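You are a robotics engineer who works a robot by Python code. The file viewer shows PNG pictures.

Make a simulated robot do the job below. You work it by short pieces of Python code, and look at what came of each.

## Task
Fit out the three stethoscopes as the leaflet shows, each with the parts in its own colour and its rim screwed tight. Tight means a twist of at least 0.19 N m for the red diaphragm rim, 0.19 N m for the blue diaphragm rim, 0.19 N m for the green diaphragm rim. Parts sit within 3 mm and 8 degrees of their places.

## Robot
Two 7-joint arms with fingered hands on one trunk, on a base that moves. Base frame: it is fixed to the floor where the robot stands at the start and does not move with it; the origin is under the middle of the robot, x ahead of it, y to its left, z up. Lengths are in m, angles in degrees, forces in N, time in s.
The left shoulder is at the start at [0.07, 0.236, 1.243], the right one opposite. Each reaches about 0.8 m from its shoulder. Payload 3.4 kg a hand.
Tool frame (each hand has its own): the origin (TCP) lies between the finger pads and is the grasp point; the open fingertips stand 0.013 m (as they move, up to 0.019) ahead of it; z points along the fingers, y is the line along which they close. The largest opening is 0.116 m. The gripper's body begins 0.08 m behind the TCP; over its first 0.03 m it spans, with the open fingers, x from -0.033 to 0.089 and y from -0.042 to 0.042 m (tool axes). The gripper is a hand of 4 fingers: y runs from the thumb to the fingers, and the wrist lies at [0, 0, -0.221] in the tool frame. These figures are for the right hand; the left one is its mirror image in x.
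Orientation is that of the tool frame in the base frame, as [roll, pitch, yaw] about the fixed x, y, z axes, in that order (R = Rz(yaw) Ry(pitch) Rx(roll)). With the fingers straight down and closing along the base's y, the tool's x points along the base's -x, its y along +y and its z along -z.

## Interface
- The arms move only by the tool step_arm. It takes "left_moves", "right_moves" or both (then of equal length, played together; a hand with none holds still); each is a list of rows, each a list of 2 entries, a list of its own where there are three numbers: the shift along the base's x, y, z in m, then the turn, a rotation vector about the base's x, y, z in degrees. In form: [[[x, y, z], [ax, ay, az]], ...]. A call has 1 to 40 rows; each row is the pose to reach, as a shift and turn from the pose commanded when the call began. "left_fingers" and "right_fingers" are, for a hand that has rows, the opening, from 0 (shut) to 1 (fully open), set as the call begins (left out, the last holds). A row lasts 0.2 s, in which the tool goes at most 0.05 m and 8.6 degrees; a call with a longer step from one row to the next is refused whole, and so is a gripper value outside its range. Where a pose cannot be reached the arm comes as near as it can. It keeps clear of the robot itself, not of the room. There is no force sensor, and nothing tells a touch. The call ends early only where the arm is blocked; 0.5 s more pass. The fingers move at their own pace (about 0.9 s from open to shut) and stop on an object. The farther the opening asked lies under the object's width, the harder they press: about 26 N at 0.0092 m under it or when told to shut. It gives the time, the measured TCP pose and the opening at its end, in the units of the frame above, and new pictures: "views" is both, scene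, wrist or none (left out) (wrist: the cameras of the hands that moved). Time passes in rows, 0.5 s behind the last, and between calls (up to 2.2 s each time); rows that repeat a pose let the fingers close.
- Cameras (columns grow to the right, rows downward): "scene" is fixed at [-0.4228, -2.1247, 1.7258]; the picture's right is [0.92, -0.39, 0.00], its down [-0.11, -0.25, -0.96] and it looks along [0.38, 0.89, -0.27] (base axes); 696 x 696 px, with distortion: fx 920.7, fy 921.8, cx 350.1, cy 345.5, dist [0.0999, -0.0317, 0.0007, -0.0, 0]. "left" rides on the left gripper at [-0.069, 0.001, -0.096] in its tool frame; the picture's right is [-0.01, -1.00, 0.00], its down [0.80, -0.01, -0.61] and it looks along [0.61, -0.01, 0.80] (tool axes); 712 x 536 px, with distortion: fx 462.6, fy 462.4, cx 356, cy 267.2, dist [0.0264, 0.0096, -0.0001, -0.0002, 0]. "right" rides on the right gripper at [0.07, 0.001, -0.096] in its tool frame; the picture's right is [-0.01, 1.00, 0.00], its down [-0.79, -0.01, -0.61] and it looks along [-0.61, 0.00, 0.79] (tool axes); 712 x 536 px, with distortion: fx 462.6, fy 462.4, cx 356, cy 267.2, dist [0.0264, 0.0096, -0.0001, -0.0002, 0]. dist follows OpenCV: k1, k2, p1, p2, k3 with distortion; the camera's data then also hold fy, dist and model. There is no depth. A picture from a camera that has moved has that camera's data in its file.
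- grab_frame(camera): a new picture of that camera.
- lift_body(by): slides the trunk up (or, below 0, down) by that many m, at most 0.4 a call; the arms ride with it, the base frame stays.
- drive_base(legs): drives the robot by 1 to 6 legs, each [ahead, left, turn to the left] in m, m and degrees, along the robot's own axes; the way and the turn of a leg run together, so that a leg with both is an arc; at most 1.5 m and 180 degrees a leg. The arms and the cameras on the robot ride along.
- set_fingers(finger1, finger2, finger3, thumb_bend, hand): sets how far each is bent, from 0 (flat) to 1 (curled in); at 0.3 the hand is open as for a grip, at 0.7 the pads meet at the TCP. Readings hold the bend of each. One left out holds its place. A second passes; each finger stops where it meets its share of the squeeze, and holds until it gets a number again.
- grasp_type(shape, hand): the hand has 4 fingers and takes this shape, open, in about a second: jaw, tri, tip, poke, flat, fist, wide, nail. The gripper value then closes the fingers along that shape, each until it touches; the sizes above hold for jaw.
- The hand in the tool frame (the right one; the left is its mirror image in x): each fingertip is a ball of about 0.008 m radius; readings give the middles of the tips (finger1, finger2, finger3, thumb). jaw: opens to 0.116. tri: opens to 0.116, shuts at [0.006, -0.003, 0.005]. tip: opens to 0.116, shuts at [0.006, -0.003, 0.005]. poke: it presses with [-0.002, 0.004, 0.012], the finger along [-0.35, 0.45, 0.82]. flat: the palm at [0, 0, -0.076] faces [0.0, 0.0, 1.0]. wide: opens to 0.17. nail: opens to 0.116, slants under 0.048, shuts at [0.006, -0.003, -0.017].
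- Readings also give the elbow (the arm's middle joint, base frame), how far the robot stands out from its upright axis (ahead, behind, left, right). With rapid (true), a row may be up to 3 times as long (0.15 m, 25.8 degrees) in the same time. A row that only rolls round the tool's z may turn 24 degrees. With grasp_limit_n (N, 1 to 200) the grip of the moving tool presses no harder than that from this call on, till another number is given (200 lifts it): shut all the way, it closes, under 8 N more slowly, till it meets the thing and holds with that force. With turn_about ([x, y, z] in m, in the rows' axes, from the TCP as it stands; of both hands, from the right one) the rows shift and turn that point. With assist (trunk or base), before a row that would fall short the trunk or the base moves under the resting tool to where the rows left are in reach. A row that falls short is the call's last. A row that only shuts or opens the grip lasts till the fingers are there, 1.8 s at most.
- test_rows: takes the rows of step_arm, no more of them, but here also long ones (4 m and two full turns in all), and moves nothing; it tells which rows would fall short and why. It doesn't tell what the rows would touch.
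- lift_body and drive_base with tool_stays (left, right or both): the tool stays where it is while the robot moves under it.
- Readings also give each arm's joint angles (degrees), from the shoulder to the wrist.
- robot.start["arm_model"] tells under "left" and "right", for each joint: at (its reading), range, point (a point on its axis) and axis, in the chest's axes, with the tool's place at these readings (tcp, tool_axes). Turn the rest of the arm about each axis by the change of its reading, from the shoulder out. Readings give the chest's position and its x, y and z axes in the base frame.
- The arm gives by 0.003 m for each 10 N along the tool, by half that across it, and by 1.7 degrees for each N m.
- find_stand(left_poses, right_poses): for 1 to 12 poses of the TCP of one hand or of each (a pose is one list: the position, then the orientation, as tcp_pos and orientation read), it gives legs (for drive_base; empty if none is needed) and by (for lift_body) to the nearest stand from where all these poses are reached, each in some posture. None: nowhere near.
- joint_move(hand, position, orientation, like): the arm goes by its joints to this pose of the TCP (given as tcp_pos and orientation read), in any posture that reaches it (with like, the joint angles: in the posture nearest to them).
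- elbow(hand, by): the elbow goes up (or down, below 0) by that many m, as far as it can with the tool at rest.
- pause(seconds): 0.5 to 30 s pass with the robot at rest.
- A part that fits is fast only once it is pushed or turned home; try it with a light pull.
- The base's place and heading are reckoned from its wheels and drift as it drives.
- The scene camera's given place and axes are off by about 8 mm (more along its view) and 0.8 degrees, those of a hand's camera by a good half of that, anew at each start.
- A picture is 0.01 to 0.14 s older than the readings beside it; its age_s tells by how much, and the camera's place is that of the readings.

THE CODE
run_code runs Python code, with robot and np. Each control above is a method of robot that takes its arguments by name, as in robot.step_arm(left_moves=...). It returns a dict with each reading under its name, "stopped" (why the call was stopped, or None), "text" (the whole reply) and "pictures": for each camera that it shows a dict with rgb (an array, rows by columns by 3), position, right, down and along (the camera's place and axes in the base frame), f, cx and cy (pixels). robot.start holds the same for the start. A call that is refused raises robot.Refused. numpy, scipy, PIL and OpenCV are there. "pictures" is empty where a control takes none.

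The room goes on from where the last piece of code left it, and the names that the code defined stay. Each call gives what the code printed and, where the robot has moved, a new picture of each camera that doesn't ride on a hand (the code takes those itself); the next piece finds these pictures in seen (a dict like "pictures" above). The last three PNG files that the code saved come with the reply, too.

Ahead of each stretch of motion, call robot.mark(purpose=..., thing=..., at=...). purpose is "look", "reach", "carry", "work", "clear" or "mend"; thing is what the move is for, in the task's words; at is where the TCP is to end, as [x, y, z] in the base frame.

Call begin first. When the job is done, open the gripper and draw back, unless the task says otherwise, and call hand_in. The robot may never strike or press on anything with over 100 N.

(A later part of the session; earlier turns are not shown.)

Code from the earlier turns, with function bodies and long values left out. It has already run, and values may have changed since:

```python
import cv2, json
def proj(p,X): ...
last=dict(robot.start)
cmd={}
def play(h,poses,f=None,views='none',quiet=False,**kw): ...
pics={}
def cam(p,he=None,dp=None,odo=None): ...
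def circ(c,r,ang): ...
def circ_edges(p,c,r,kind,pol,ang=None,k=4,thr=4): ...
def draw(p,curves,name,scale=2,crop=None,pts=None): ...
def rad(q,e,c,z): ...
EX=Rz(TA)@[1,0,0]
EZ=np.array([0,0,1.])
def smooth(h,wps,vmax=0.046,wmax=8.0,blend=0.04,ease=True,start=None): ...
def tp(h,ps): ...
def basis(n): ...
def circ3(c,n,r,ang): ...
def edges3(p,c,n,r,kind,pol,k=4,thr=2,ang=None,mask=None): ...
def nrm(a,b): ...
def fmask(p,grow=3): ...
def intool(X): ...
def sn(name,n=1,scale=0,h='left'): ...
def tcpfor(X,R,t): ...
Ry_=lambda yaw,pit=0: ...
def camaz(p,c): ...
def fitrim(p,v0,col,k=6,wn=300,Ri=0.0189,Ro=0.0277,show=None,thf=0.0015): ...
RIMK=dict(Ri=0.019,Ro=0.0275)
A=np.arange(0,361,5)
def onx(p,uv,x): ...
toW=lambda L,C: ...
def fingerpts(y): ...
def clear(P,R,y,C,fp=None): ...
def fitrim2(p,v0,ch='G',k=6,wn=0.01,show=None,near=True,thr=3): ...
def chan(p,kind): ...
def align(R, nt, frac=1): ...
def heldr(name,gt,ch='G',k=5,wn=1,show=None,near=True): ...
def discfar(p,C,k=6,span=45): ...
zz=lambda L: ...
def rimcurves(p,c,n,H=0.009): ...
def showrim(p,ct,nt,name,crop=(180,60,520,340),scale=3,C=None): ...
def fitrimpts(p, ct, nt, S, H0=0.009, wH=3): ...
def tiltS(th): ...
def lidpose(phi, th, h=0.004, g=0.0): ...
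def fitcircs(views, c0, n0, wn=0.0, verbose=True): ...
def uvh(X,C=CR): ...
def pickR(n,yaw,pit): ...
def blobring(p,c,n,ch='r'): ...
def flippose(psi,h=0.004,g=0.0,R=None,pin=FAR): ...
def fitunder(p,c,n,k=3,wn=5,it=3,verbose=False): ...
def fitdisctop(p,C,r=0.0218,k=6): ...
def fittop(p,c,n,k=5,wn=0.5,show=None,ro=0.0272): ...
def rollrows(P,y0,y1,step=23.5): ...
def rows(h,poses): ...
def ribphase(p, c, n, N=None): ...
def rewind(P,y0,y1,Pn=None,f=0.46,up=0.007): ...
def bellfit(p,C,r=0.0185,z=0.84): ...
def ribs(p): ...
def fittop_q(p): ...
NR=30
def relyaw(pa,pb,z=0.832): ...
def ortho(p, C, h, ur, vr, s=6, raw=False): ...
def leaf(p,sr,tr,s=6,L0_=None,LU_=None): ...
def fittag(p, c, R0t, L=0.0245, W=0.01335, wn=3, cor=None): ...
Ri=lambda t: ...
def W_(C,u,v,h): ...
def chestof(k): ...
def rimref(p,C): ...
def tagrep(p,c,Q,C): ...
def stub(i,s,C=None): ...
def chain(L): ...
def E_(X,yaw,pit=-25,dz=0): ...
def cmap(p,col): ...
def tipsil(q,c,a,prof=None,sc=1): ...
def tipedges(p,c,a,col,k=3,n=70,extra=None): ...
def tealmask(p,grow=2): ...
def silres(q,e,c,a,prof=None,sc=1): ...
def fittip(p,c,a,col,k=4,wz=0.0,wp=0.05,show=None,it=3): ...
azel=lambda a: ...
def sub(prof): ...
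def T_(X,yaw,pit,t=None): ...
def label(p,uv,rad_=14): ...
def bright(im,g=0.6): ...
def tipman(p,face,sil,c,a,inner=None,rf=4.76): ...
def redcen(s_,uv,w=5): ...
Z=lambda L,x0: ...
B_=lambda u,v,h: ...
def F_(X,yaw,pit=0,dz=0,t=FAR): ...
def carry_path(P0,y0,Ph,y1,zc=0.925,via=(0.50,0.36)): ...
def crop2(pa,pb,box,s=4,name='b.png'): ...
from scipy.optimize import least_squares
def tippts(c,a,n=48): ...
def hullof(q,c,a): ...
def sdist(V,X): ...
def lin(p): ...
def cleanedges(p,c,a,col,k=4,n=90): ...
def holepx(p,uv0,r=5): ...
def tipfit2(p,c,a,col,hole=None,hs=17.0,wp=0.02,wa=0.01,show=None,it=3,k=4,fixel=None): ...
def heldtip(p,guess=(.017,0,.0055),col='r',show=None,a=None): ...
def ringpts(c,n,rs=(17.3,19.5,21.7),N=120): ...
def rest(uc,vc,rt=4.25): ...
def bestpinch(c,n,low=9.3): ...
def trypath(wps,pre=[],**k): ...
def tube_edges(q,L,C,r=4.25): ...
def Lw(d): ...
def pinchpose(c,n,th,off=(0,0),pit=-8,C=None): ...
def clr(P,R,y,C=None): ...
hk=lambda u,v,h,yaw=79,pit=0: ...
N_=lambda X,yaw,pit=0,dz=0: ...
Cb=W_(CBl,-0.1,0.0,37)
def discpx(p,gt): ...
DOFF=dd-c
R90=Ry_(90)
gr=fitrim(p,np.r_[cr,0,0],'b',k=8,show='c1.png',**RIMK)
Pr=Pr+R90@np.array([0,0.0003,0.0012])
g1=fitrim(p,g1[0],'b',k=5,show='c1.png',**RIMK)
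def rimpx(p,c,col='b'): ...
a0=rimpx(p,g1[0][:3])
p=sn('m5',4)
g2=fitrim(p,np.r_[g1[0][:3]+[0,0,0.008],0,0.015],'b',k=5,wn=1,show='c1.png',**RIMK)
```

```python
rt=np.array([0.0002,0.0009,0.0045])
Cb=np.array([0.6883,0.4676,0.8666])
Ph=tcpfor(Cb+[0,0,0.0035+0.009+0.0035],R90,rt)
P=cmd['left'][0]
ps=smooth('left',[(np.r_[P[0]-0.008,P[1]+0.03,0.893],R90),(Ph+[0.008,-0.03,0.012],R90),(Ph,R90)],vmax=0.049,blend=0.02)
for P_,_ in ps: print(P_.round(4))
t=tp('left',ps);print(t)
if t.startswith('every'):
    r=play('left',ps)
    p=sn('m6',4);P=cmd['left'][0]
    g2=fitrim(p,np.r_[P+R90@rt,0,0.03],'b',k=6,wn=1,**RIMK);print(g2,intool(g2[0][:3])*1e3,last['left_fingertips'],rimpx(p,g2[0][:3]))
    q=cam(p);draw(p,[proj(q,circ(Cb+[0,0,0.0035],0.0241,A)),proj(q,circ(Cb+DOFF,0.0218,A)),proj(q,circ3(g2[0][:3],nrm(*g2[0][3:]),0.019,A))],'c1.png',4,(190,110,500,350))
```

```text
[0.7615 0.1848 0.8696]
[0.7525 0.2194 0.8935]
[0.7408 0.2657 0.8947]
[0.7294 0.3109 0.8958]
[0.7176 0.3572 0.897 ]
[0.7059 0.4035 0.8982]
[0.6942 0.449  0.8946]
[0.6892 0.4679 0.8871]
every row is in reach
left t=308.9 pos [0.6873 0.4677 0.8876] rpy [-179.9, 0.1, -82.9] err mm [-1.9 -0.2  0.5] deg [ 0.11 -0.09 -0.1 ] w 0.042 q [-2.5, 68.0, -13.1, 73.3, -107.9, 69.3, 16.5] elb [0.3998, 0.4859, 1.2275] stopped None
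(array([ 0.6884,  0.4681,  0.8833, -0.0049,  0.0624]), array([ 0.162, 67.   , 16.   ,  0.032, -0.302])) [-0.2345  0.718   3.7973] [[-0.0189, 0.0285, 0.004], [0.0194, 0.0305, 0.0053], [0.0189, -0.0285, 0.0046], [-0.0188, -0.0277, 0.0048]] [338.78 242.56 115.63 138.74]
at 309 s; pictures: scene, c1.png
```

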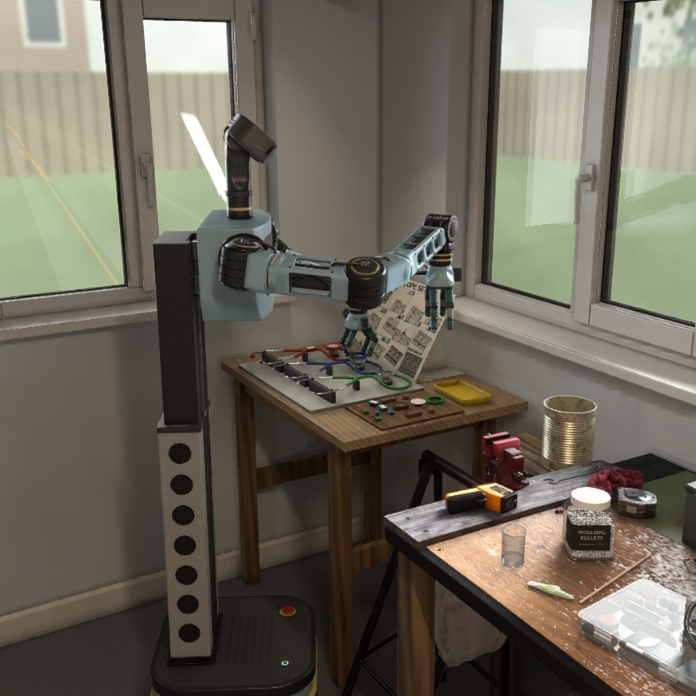

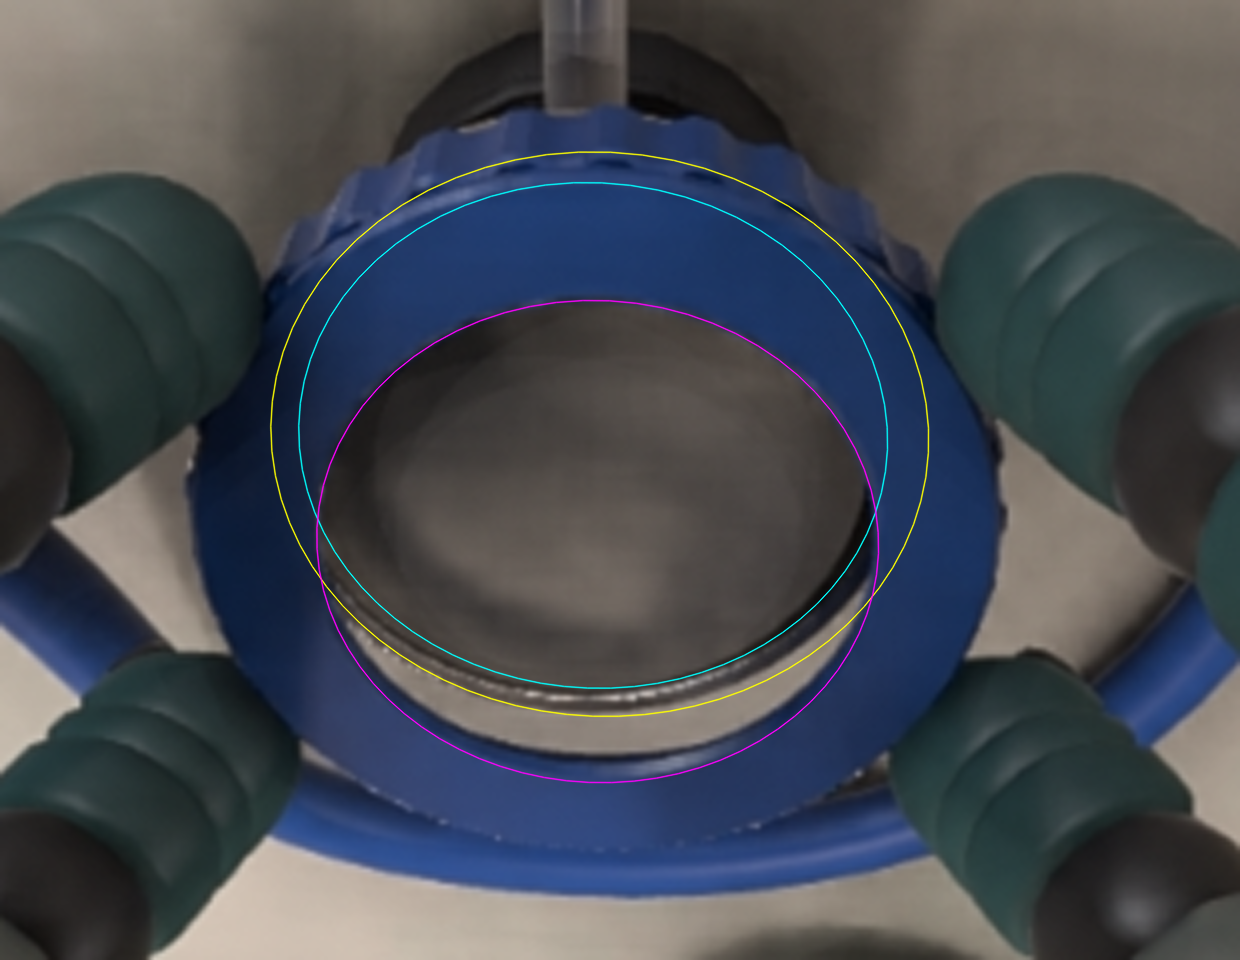

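```python
def lipfar(p,C,span=40,k=5):
    q=cam(p);c=np.array(C,float)
    for it in range(3):
        az=camaz(p,c);e=circ_edges(q,c+[0,0,0.0035],0.0242,'gray',1,az+180+np.arange(-span,span+1,1.5),k if it==0 else 2.2,8)
        s=least_squares(lambda u:(rad(q,e,u,c[2]+0.0035)-0.0242)*1000,c[:2],loss='cauchy',f_scale=0.1,x_scale=1e-3);c[:2]=s.x
    return c,np.median(np.abs(s.fun)),len(e),e
o=lipfar(p,Cb-EX*0.0005,k=3);print(o[:3],uvh(o[0],Cb))
o2=discfar(p,Cb+DOFF-EX*0.0005,k=3);print(o2[:3],uvh(o2[0]-DOFF,Cb))
def fitrim3(p,c,n,col,k=4,wn=0.5,show=None,zw=0):
    q=cam(p);m=fmask(p)
    for i in range(3):
        a,b=basis(n);d=q['position']-c;az=np.degrees(np.arctan2(d@b,d@a))
        en=edges3(q,c,n,0.019,col,1,k,3,ang=az+np.arange(-85,86,3.),mask=m)
        ef=edges3(q,c-n*0.0017,n,0.019,col,1,k,3,ang=az+180+np.arange(-70,71,3.),mask=m)
        eo=edges3(q,c,n,0.0274,col,-1,k,3,ang=az+180+np.arange(-75,76,3.),mask=m)
        eb=edges3(q,c-n*0.009,n,0.0279,col,-1,k,3,ang=az+np.arange(-45,46,2.),mask=m)
        c,n=fitcircs([(p,[(en,0,0.019),(ef,0.0017,0.019),(eo,0,0.0274),(eb,0.009,0.0279)])],c,n,wn=wn,verbose=False);k=2.5
    if show:
        uv=proj(q,c)[0].astype(int);draw(p,rimcurves(p,c,n),show,4,(max(0,uv[0]-150),max(0,uv[1]-135),uv[0]+150,uv[1]+110),pts=np.vstack([en,ef,eo,eb]))
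    return c,n
for k_ in ('m3','m4','m5','m6'):
    pp=pics[k_];P_,R_=pp['cmd'];c,n=fitrim3(pp,P_+R_@rt,EZ,'b',show='c2.png');print(k_,(R_.T@(c-P_)*1e3).round(2),(R_.T@n).round(3),uvh(c-n*0.009,Cb))
draw(p,[proj(q,circ(o[0]+[0,0,0.0035],0.0242,A))],'c1.png',6,(250,220,430,320),np.vstack([o[3],o2[3]]))
```

```text
(array([0.6871, 0.468 , 0.8666]), np.float64(0.06201094925730073), 54) [-1.2  0.5 36. ]
(array([0.6867, 0.467 , 0.8688]), np.float64(0.039930651318683535), 59) [-1.1 -0.  36. ]
m3 [-0.12  0.41  4.35] [-0.019 -0.001 -1.   ] [  39.1 -304.5   -2.5]
m4 [0.21 0.55 4.48] [-0.021  0.002 -1.   ] [  38.7 -304.9   -3.8]
m5 [0.04 1.06 4.28] [-0.034  0.013 -0.999] [  38.3 -304.8    4.4]
m6 [-0.48  0.73  3.75] [-0.041 -0.017 -0.999] [ 0.   0.3 43.8]
at 309 s; pictures: c2.png, c1.png
```

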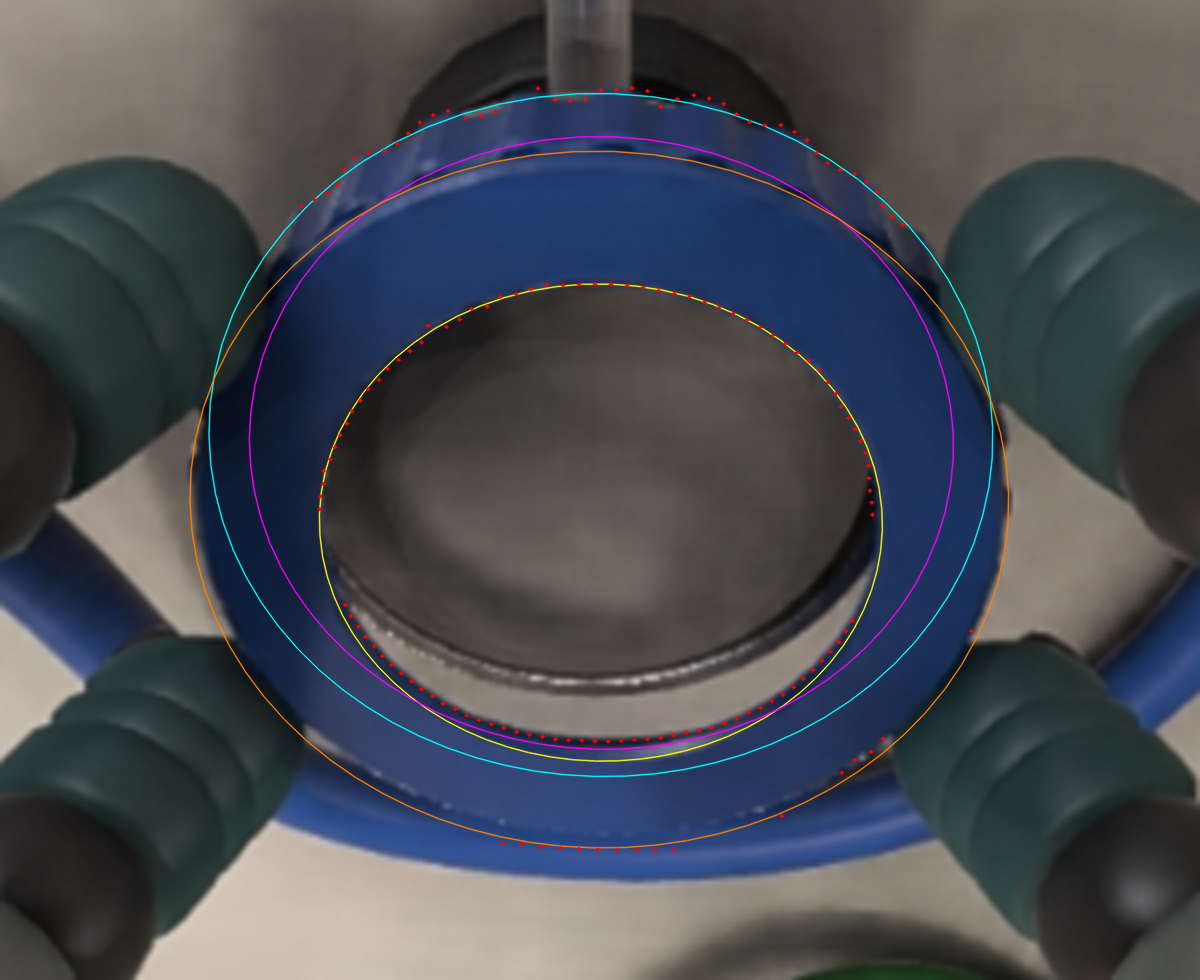

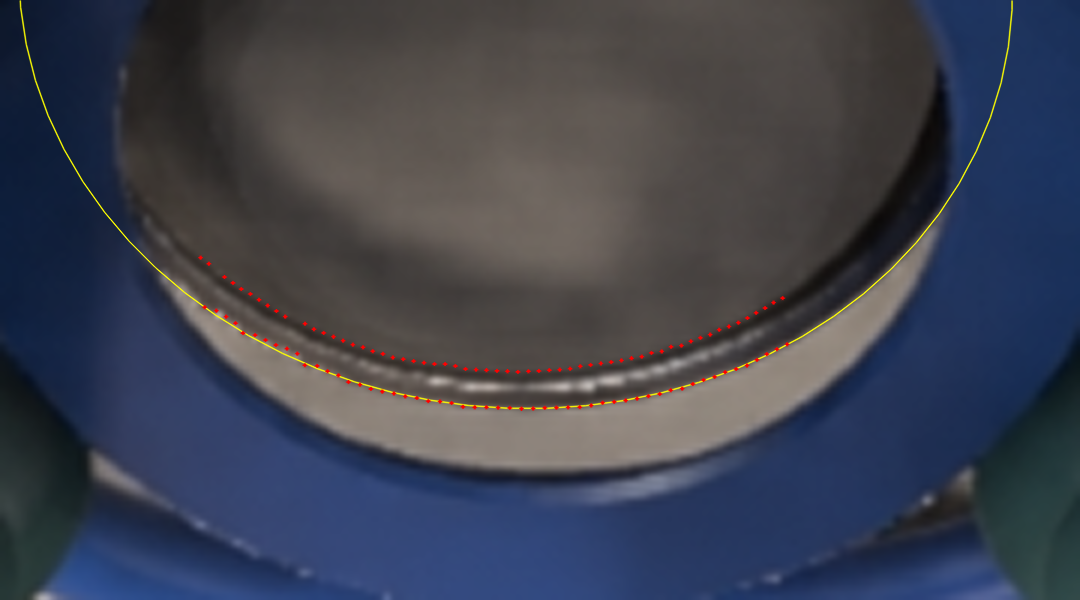

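```python
P=cmd['left'][0]-EX*0.0011
Pl=np.r_[P[:2],0.8790]
r=play('left',[(np.r_[P[:2],z],R90) for z in (0.8852,0.8825,0.8805,0.8790)])
p=sn('m7',4);c,n=fitrim3(p,Pl+R90@rt,EZ,'b',show='c1.png');print(intool(c)*1e3,(R90.T@n).round(3),uvh(c,Cb),last['left_fingertips'])
crop2(pics['m6'],p,(200,120,490,345),2)
```

```text
left t=310.1 pos [0.686  0.4688 0.8788] rpy [-179.9, 0.2, -82.9] err mm [-2.1  1.  -0.2] deg [ 0.21 -0.07 -0.1 ] w 0.0416 q [-2.2, 67.1, -13.8, 72.4, -108.6, 68.4, 16.1] elb [0.4038, 0.4823, 1.2223] stopped None
[0.9594 0.1892 5.8221] [-0.035  0.001 -0.999] [-0.4 -0.8 42.6] [[-0.0194, 0.0273, 0.0037], [0.0189, 0.0306, 0.0042], [0.0189, -0.0285, 0.0046], [-0.0188, -0.0277, 0.0048]]
at 310 s; pictures: scene, c1.png, b.png
```

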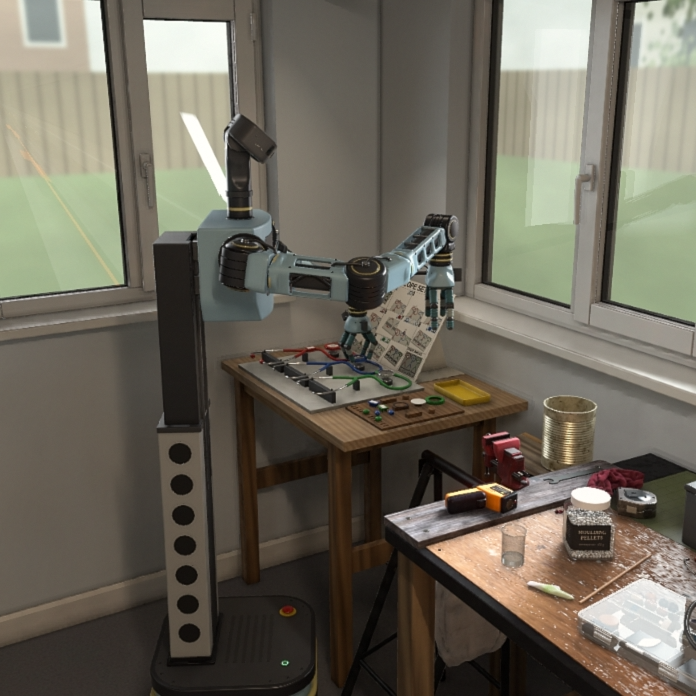

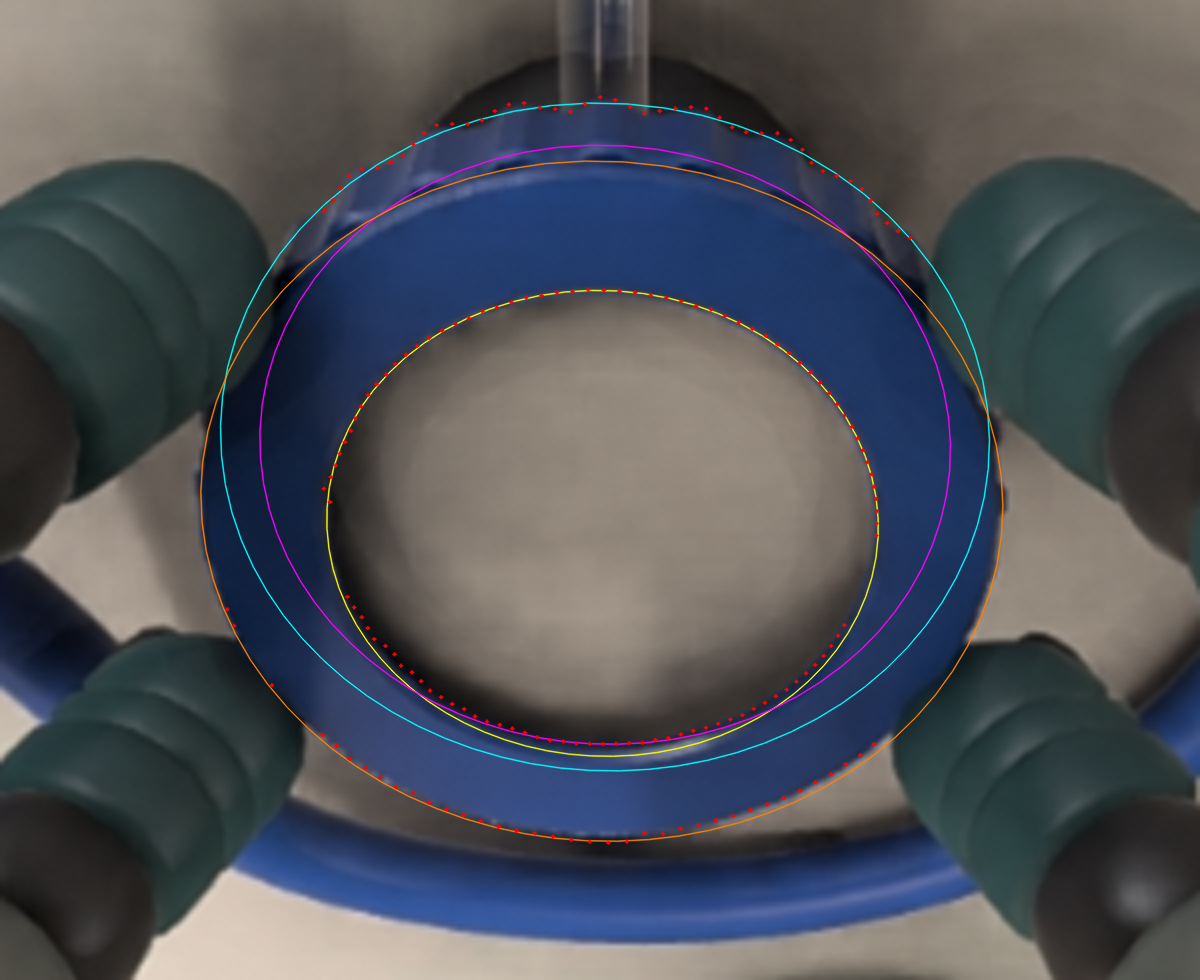

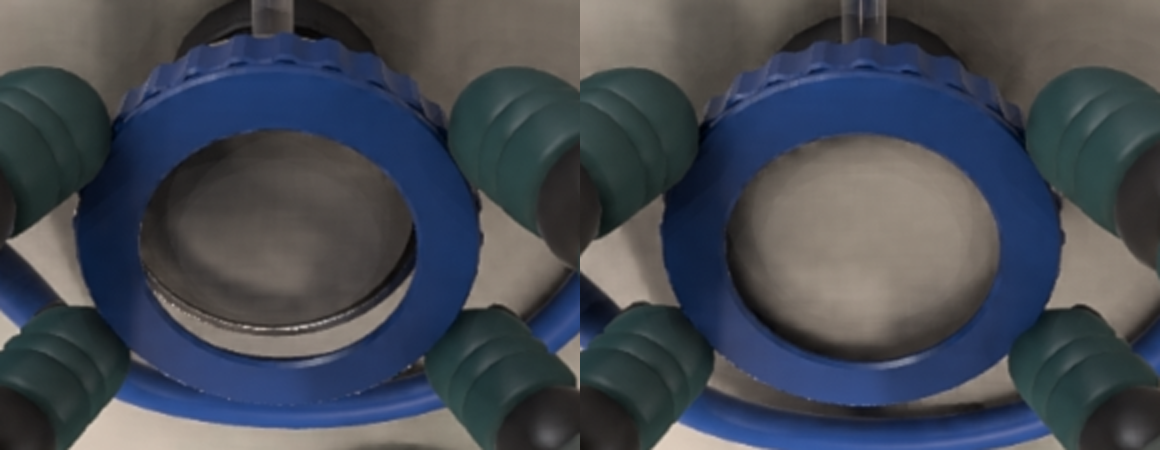

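```python
def ribs2(p,col,c=None,ret=False):
    P,R=p['cmd'];c,n=fitrim3(p,P+R@np.array([0,0,0.001]) if c is None else c,EZ,col,k=6,wn=50);q=cam(p);ang=np.arange(145,215.1,0.25);a=np.radians(ang)
    G=np.float32(chan(p,col));rr=np.arange(0.0262,0.0296,0.0001)
    X=c[None,None]+rr[:,None,None]*(np.outer(np.cos(a),R[:,0])+np.outer(np.sin(a),R[:,1]))[None]-n*0.009
    uv=proj(q,X.reshape(-1,3)).reshape(len(rr),len(a),2).astype(np.float32);im=cv2.remap(G,uv[...,0],uv[...,1],cv2.INTER_CUBIC)
    lo=im[-3:].mean(0);hi=im[:3].mean(0);prof=np.clip((im-lo)/(hi-lo+1e-6),0,1).sum(0)
    prof=prof-np.polyval(np.polyfit(ang-180,prof,3),ang-180);w=np.hanning(len(ang));z=(prof*w*np.exp(-1j*NR*a)).sum()
    o=('phase',round(float(np.degrees(np.angle(z))/NR),2),'amp',round(abs(z)/w.sum(),2),'tool',(R.T@(c-P)*1e3).round(1),'z',round(c[2],4))
    return o
print(ribs2(p,'b',c))
Pl=np.array([0.6878,0.4676,0.8774])
robot.mark(purpose='work',thing='blue diaphragm rim',at=[float(x) for x in Pl])
ps=[(Pl,R90),(Pl,Ry_(80))]+rollrows(Pl,80,-92)
t=tp('left',ps);print(t, min(clear(Pl,Ry_(y_),0.029,Cb)[:,0].min() for y_ in range(0,180,5)))
if t.startswith('every'):
    r=play('left',ps,0.33,grasp_limit_n=4)
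    p=sn('m8',4);c,n=fitrim3(p,Pl+R90@np.array([0,0,0.004]),EZ,'b',k=6,show='c1.png');print(intool(c)*1e3,(cmd['left'][1].T@n).round(3),uvh(c,Cb),last['left_fingertips']);print(ribs2(p,'b',c))
```

```text
('phase', -0.57, 'amp', np.float64(1.42), 'tool', array([0.9, 0.2, 5.8]), 'z', np.float64(0.8732))
every row is in reach 3.050039097845687
left t=312.8 pos [0.6859 0.4663 0.8788] rpy [-179.7, 0.1, 95.4] err mm [-1.9 -1.3  1.4] deg [-0.13  0.29  0.2 ] w 0.0409 q [4.3, 72.2, -27.0, 71.8, -101.1, 64.0, -164.6] elb [0.4147, 0.4889, 1.2403] stopped None
[-0.2827  0.6364  5.0448] [-0.015 -0.01  -1.   ] [ 0.1 -0.2 41.8] [[-0.0194, 0.0273, 0.0037], [0.0185, 0.0289, 0.0042], [0.0183, -0.0277, 0.0043], [-0.0183, -0.0266, 0.0039]]
('phase', -0.0, 'amp', np.float64(1.54), 'tool', array([-0.3,  0.6,  5. ]), 'z', np.float64(0.8724))
at 313 s; pictures: scene, c1.png
```

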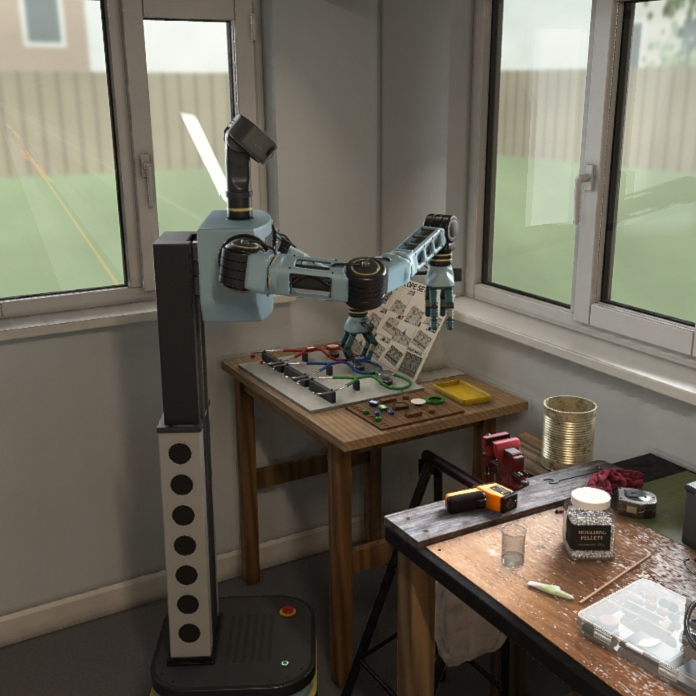

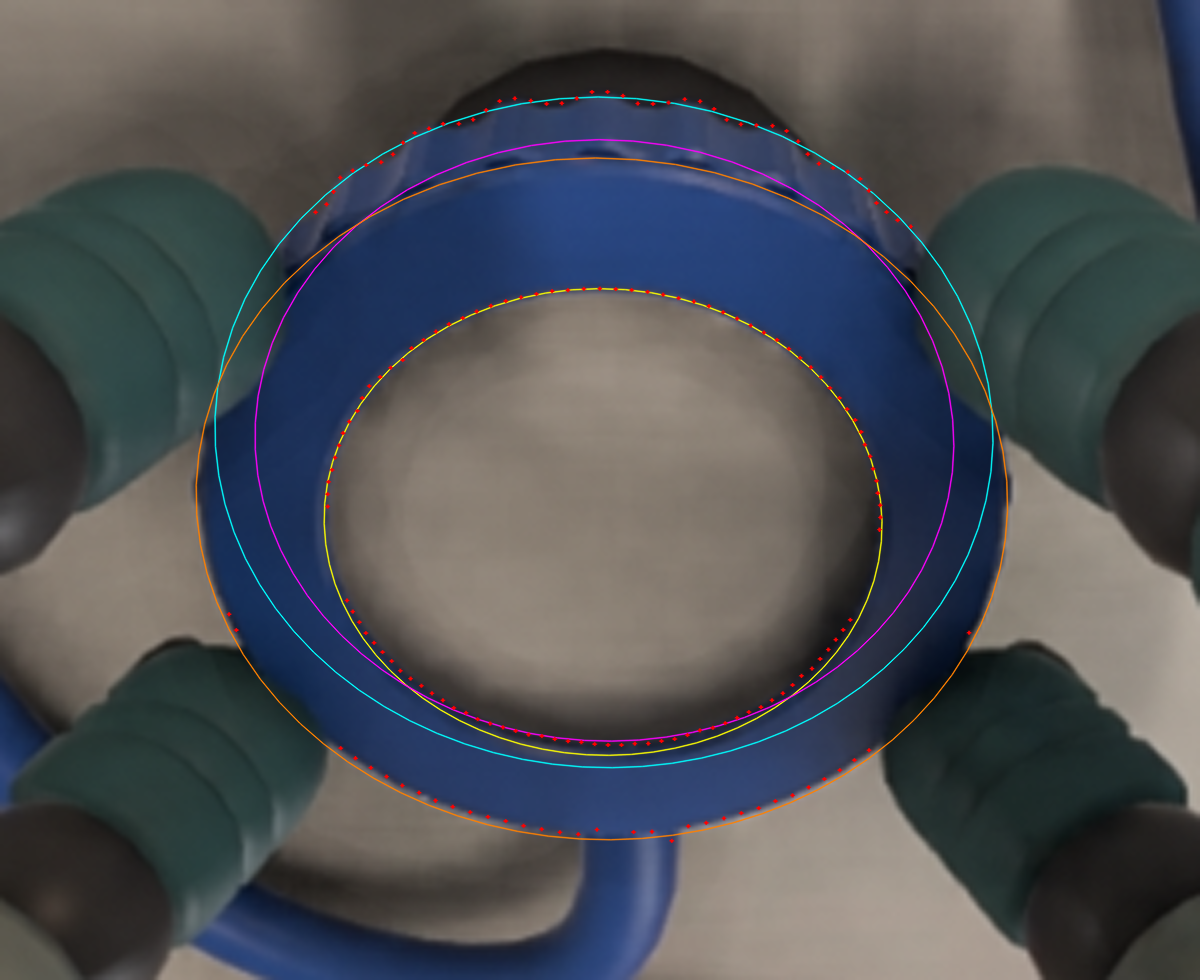

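```python
Pl2=np.array([0.6882,0.4677,0.8738])
print(min(clear(Pl2,Ry_(y_),0.029,Cb)[:,0].min() for y_ in range(0,180,3)), clear(Pl2,Ry_(240),0.0347,Cb)[:,0].min(), min(clear(Pl+[0,0,0.004],Ry_(y_),0.0347,Cb)[:,0].min() for y_ in range(0,180,3)))
Pu=Pl+[0,0,0.004]
ps=[(Pl,Ry_(-92)),(Pu,Ry_(-86))]+rollrows(Pu,-86,234,23.9)+[(Pl2,Ry_(240))]
t=tp('left',ps);print(t)
if t.startswith('every'):
    r=play('left',ps,0.46)
    p=sn('m9',4);c,n=fitrim3(p,np.r_[Cb[:2],0.874],EZ,'b',k=7,show='c1.png');print(intool(c)*1e3,(cmd['left'][1].T@n).round(3),uvh(c,Cb))
```

```text
-0.5484471045386741 2.200916380820944 2.785494230487286
every row is in reach
left t=317.4 pos [0.6865 0.4671 0.8738] rpy [-179.8, 0.3, 67.3] err mm [-1.7 -0.6  0. ] deg [-0.2  0.3  0.1] w 0.054 q [-3.5, 57.6, -0.9, 71.2, -119.6, 76.1, 162.0] elb [0.3903, 0.4696, 1.1841] stopped None
[-1.185   0.8367  1.6049] [-0.034  0.01  -0.999] [ 0.  -1.3 41.6]
at 317 s; pictures: scene, c1.png
```

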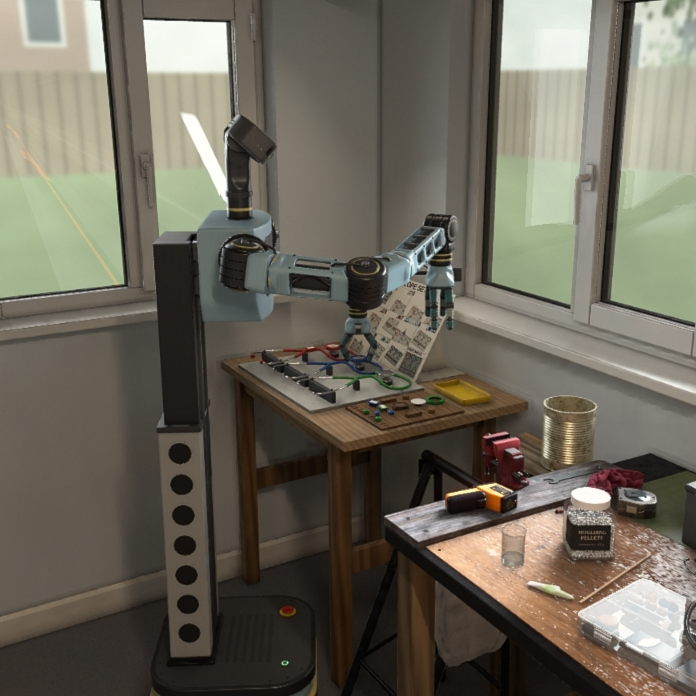

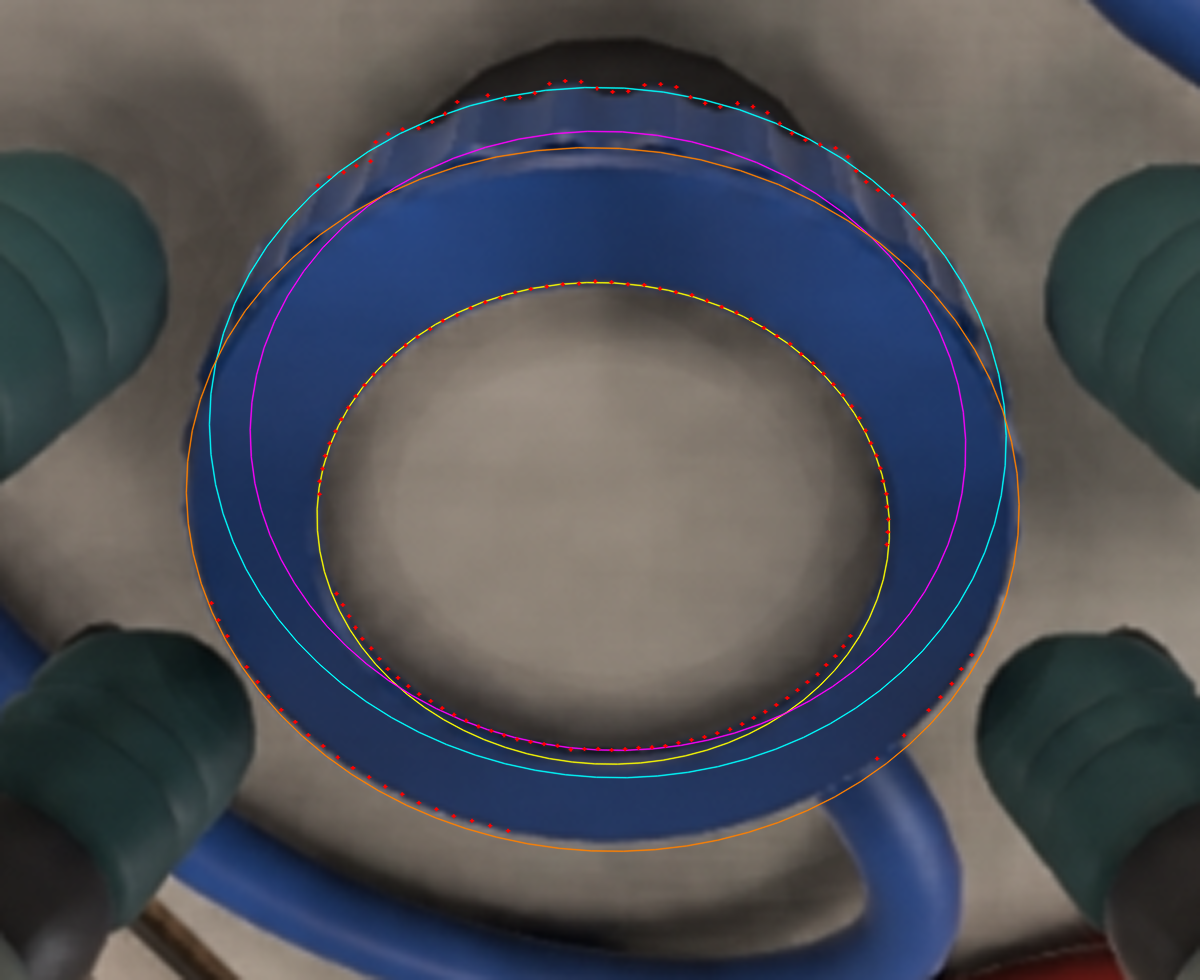

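```python
Pl2=Pl2+Ry_(240)@np.array([-0.0006,0.0005,0])
ps=rollrows(Pl2,240,-94)
t=tp('left',ps);print(t)
r=play('left',[(Pl2,Ry_(240))],0.29,grasp_limit_n=10)
p=sn('m10',4);print(ribs2(p,'b'),last['left_fingertips'])
if t.startswith('every'):
    r=play('left',ps)
    p=sn('m11',4);print(ribs2(p,'b'),last['left_fingertips'])
    crop2(pics['m10'],p,(200,120,490,345),2)
```

```text
every row is in reach
left t=318.5 pos [0.6867 0.4676 0.8737] rpy [-179.9, 0.3, 67.1] err mm [-1.7  0.6 -0.1] deg [-0.24  0.21 -0.1 ] w 0.0415 q [-3.3, 57.5, -1.1, 70.9, -119.7, 76.0, 161.8] elb [0.3924, 0.4665, 1.185] stopped None
('phase', 4.19, 'amp', np.float64(1.6), 'tool', array([-1.4,  0.3,  0.3]), 'z', np.float64(0.8735)) [[-0.0196, 0.029, 0.0033], [0.0195, 0.0287, 0.0038], [0.0194, -0.0274, 0.0034], [-0.0189, -0.0276, 0.0041]]
left t=322.2 pos [0.6855 0.4675 0.8734] rpy [-179.9, 0.0, 93.2] err mm [-2.9  0.5 -0.4] deg [-0.01  0.1   0.  ] w 0.0402 q [6.0, 72.4, -29.8, 71.4, -100.7, 62.8, -166.5] elb [0.4117, 0.4871, 1.238] stopped None
('phase', 4.35, 'amp', np.float64(1.6), 'tool', array([-1.5,  0.3,  0.4]), 'z', np.float64(0.8734)) [[-0.0196, 0.029, 0.0033], [0.0195, 0.0287, 0.0038], [0.0194, -0.0274, 0.0034], [-0.0189, -0.0276, 0.0041]]
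at 322 s; pictures: scene, b.png
```

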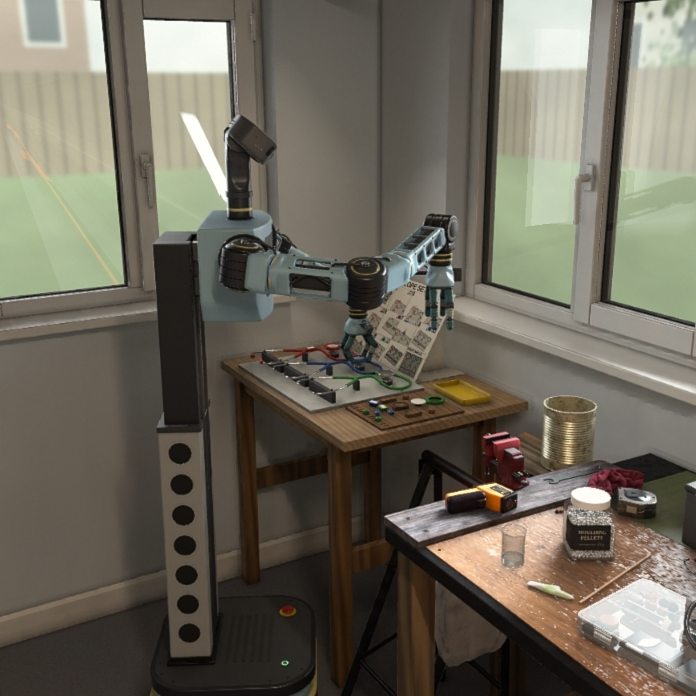

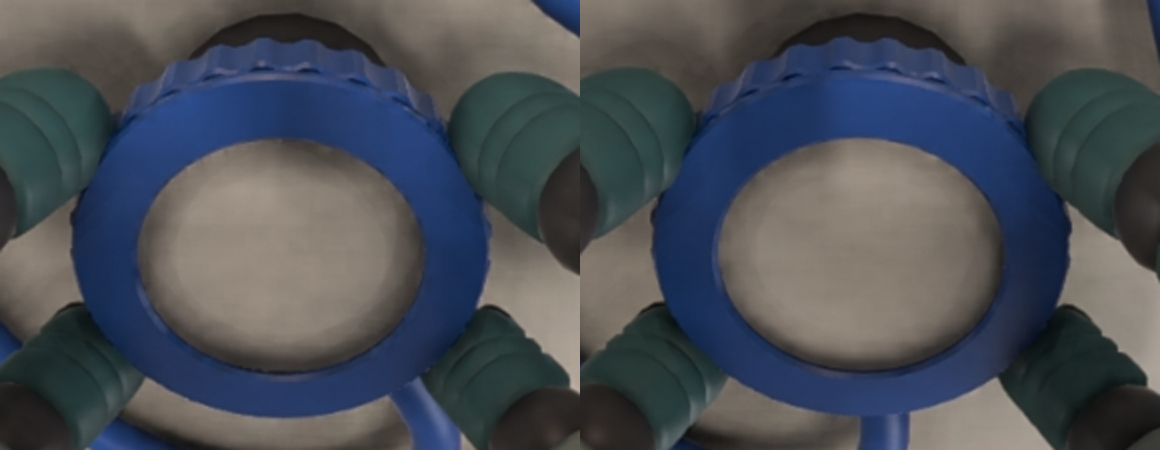

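```python
Pl3=np.array([0.6883,0.4674,0.8735])
Pu=Pl2+[0,0,0.007]
ps=[(Pl2,Ry_(-94)),(Pu,Ry_(-88))]+rollrows(Pu,-88,194,23.9)+[(Pl3,Ry_(200))]
print(clear(Pl3,Ry_(200),0.0347,Cb)[:,0].min(),clear(Pl2,Ry_(-94),0.0347,Cb)[:,0].min())
t=tp('left',ps);print(t)
if t.startswith('every'):
    r=play('left',ps,0.46)
    r=play('left',[(Pl3,Ry_(200))],0.29,grasp_limit_n=10)
    p=sn('m12',4);print(ribs2(p,'b'))
    r=play('left',rollrows(Pl3,200,20))
    p=sn('m13',4);print(ribs2(p,'b'),last['left_fingertips'])
    crop2(pics['m12'],p,(200,120,490,345),2)
```

```text
0.8664839732629375 -1.1787866325830834
every row is in reach
left t=326.5 pos [0.686  0.4682 0.8739] rpy [-180.0, 0.1, 27.1] err mm [-2.3  0.8  0.4] deg [-0.05  0.09 -0.1 ] w 0.0534 q [-2.6, 62.5, -8.5, 70.9, -113.5, 71.5, 124.1] elb [0.3974, 0.475, 1.2067] stopped None
left t=327.8 pos [0.6861 0.4675 0.872 ] rpy [-180.0, 0.0, 27.0] err mm [-2.2  0.1 -1.5] deg [ 0.   0.  -0.2] w 0.0404 q [-2.4, 62.4, -8.7, 70.8, -113.6, 71.5, 124.0] elb [0.3998, 0.4759, 1.2055] stopped None
('phase', -1.47, 'amp', np.float64(1.47), 'tool', array([-0.9,  0.7,  0.5]), 'z', np.float64(0.873))
left t=330.1 pos [0.6863 0.4669 0.8726] rpy [-180.0, -0.2, -152.7] err mm [-2.  -0.5 -0.9] deg [-0.09  0.18  0.1 ] w 0.0407 q [3.3, 70.4, -24.6, 71.1, -103.2, 64.6, -53.1] elb [0.4093, 0.4866, 1.2312] stopped None
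('phase', -0.81, 'amp', np.float64(1.7), 'tool', array([-1. ,  0.4,  0.5]), 'z', np.float64(0.873)) [[-0.0191, 0.0286, 0.0044], [0.0191, 0.0281, 0.0043], [0.0186, -0.0265, 0.0055], [-0.0197, -0.0274, 0.0044]]
at 330 s; pictures: scene, b.png
```

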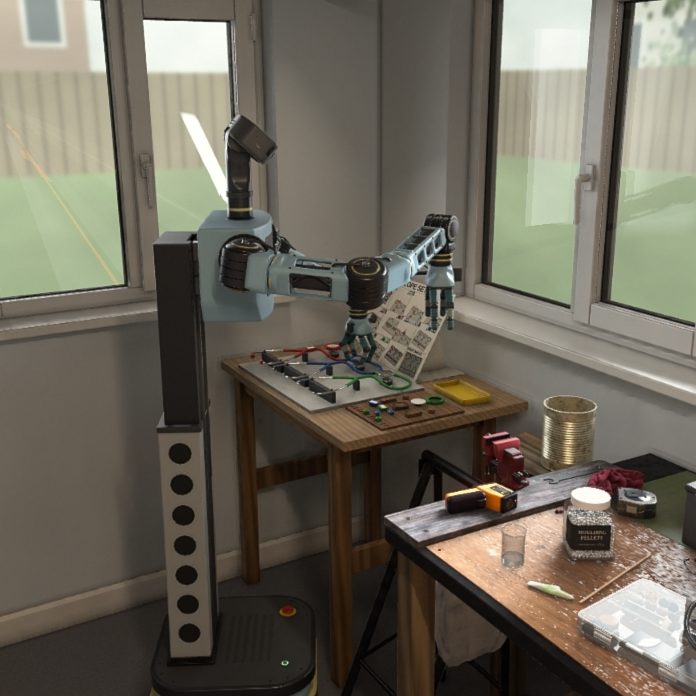

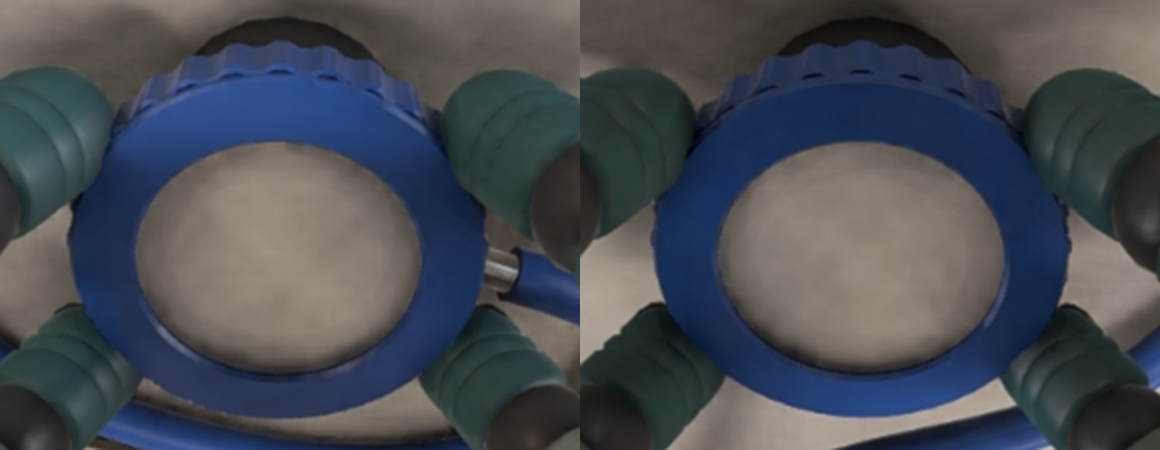

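```python
r=play('left',[(Pl3,Ry_(y_)) for y_ in (4,-9,-21)])
p=sn('m14',4);print(ribs2(p,'b'),last['left_fingertips'])
crop2(pics['m13'],p,(200,120,490,345),2)
```

```text
left t=331.3 pos [0.6857 0.4666 0.8731] rpy [-179.7, -0.2, 167.6] err mm [-2.6 -0.8 -0.4] deg [-0.25  0.26  1.4 ] w 0.0407 q [3.4, 70.9, -25.2, 71.3, -102.5, 64.3, -92.8] elb [0.4094, 0.4857, 1.2309] stopped None
('phase', 0.2, 'amp', np.float64(1.77), 'tool', array([-1.5,  0.1,  1. ]), 'z', np.float64(0.8725)) [[-0.0197, 0.0297, 0.0039], [0.0191, 0.0273, 0.0039], [0.0186, -0.0265, 0.0055], [-0.0197, -0.0274, 0.0044]]
at 331 s; pictures: scene, b.png
```

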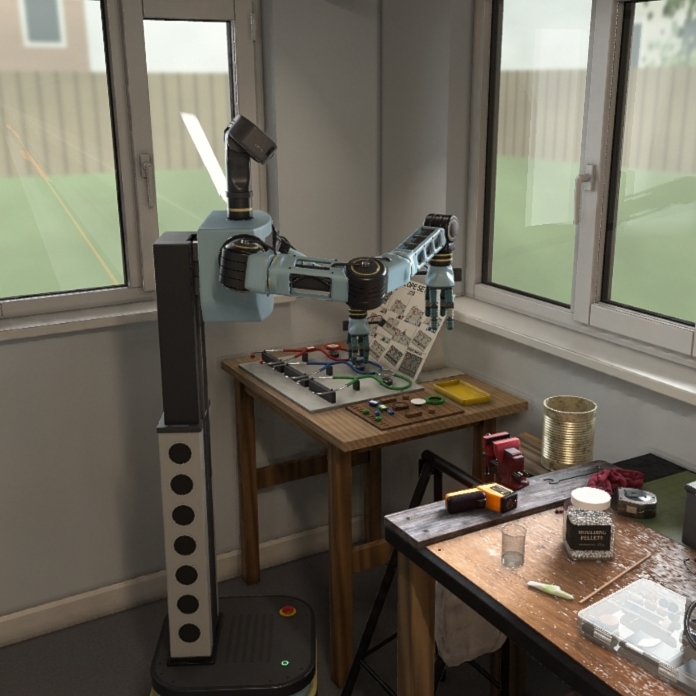

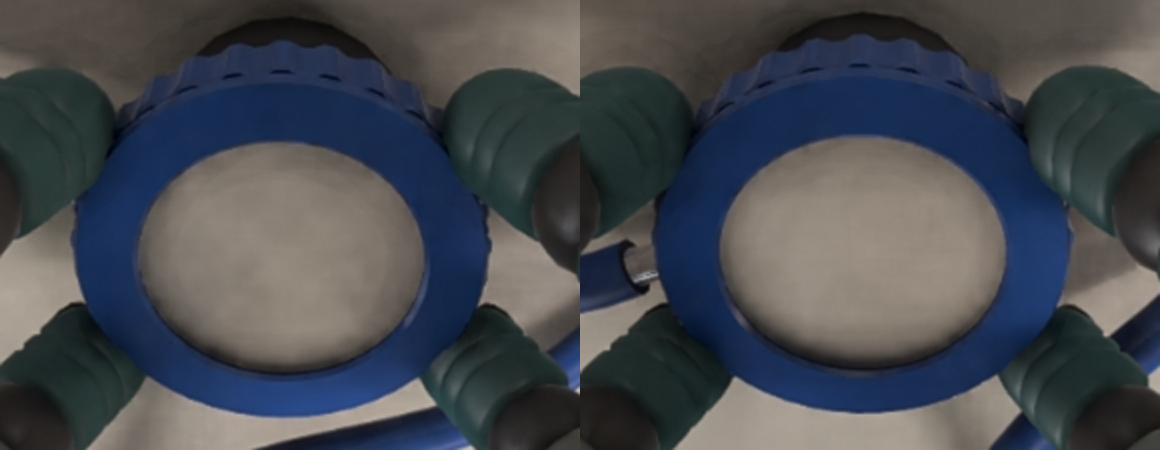

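```python
r=play('left',[(Pl3,Ry_(-25))])
p=sn('m15',4);print(ribs2(p,'b'),last['left_fingertips']);print(relyaw(pics['m14'],p))
crop2(pics['m14'],p,(240,120,450,200),3)
```

```text
left t=332.2 pos [0.6843 0.4683 0.8728] rpy [-179.9, -0.1, 163.3] err mm [-4.   0.9 -0.7] deg [-0.07  0.13  1.1 ] w 0.0407 q [3.3, 71.2, -25.5, 71.6, -102.4, 63.9, -96.7] elb [0.413, 0.4854, 1.2352] stopped None
('phase', -1.39, 'amp', np.float64(3.2), 'tool', array([1.1, 0.2, 2.3]), 'z', np.float64(0.8712)) [[-0.0191, 0.0287, 0.0051], [0.0191, 0.0259, 0.0041], [0.0191, -0.0269, 0.004], [-0.0202, -0.0282, 0.0042]]
(array([-2.31, -0.3 , -0.11]), array([-0.  , -0.2 ,  0.12]), 53, np.float64(2.06))
at 332 s; pictures: scene, b.png
```

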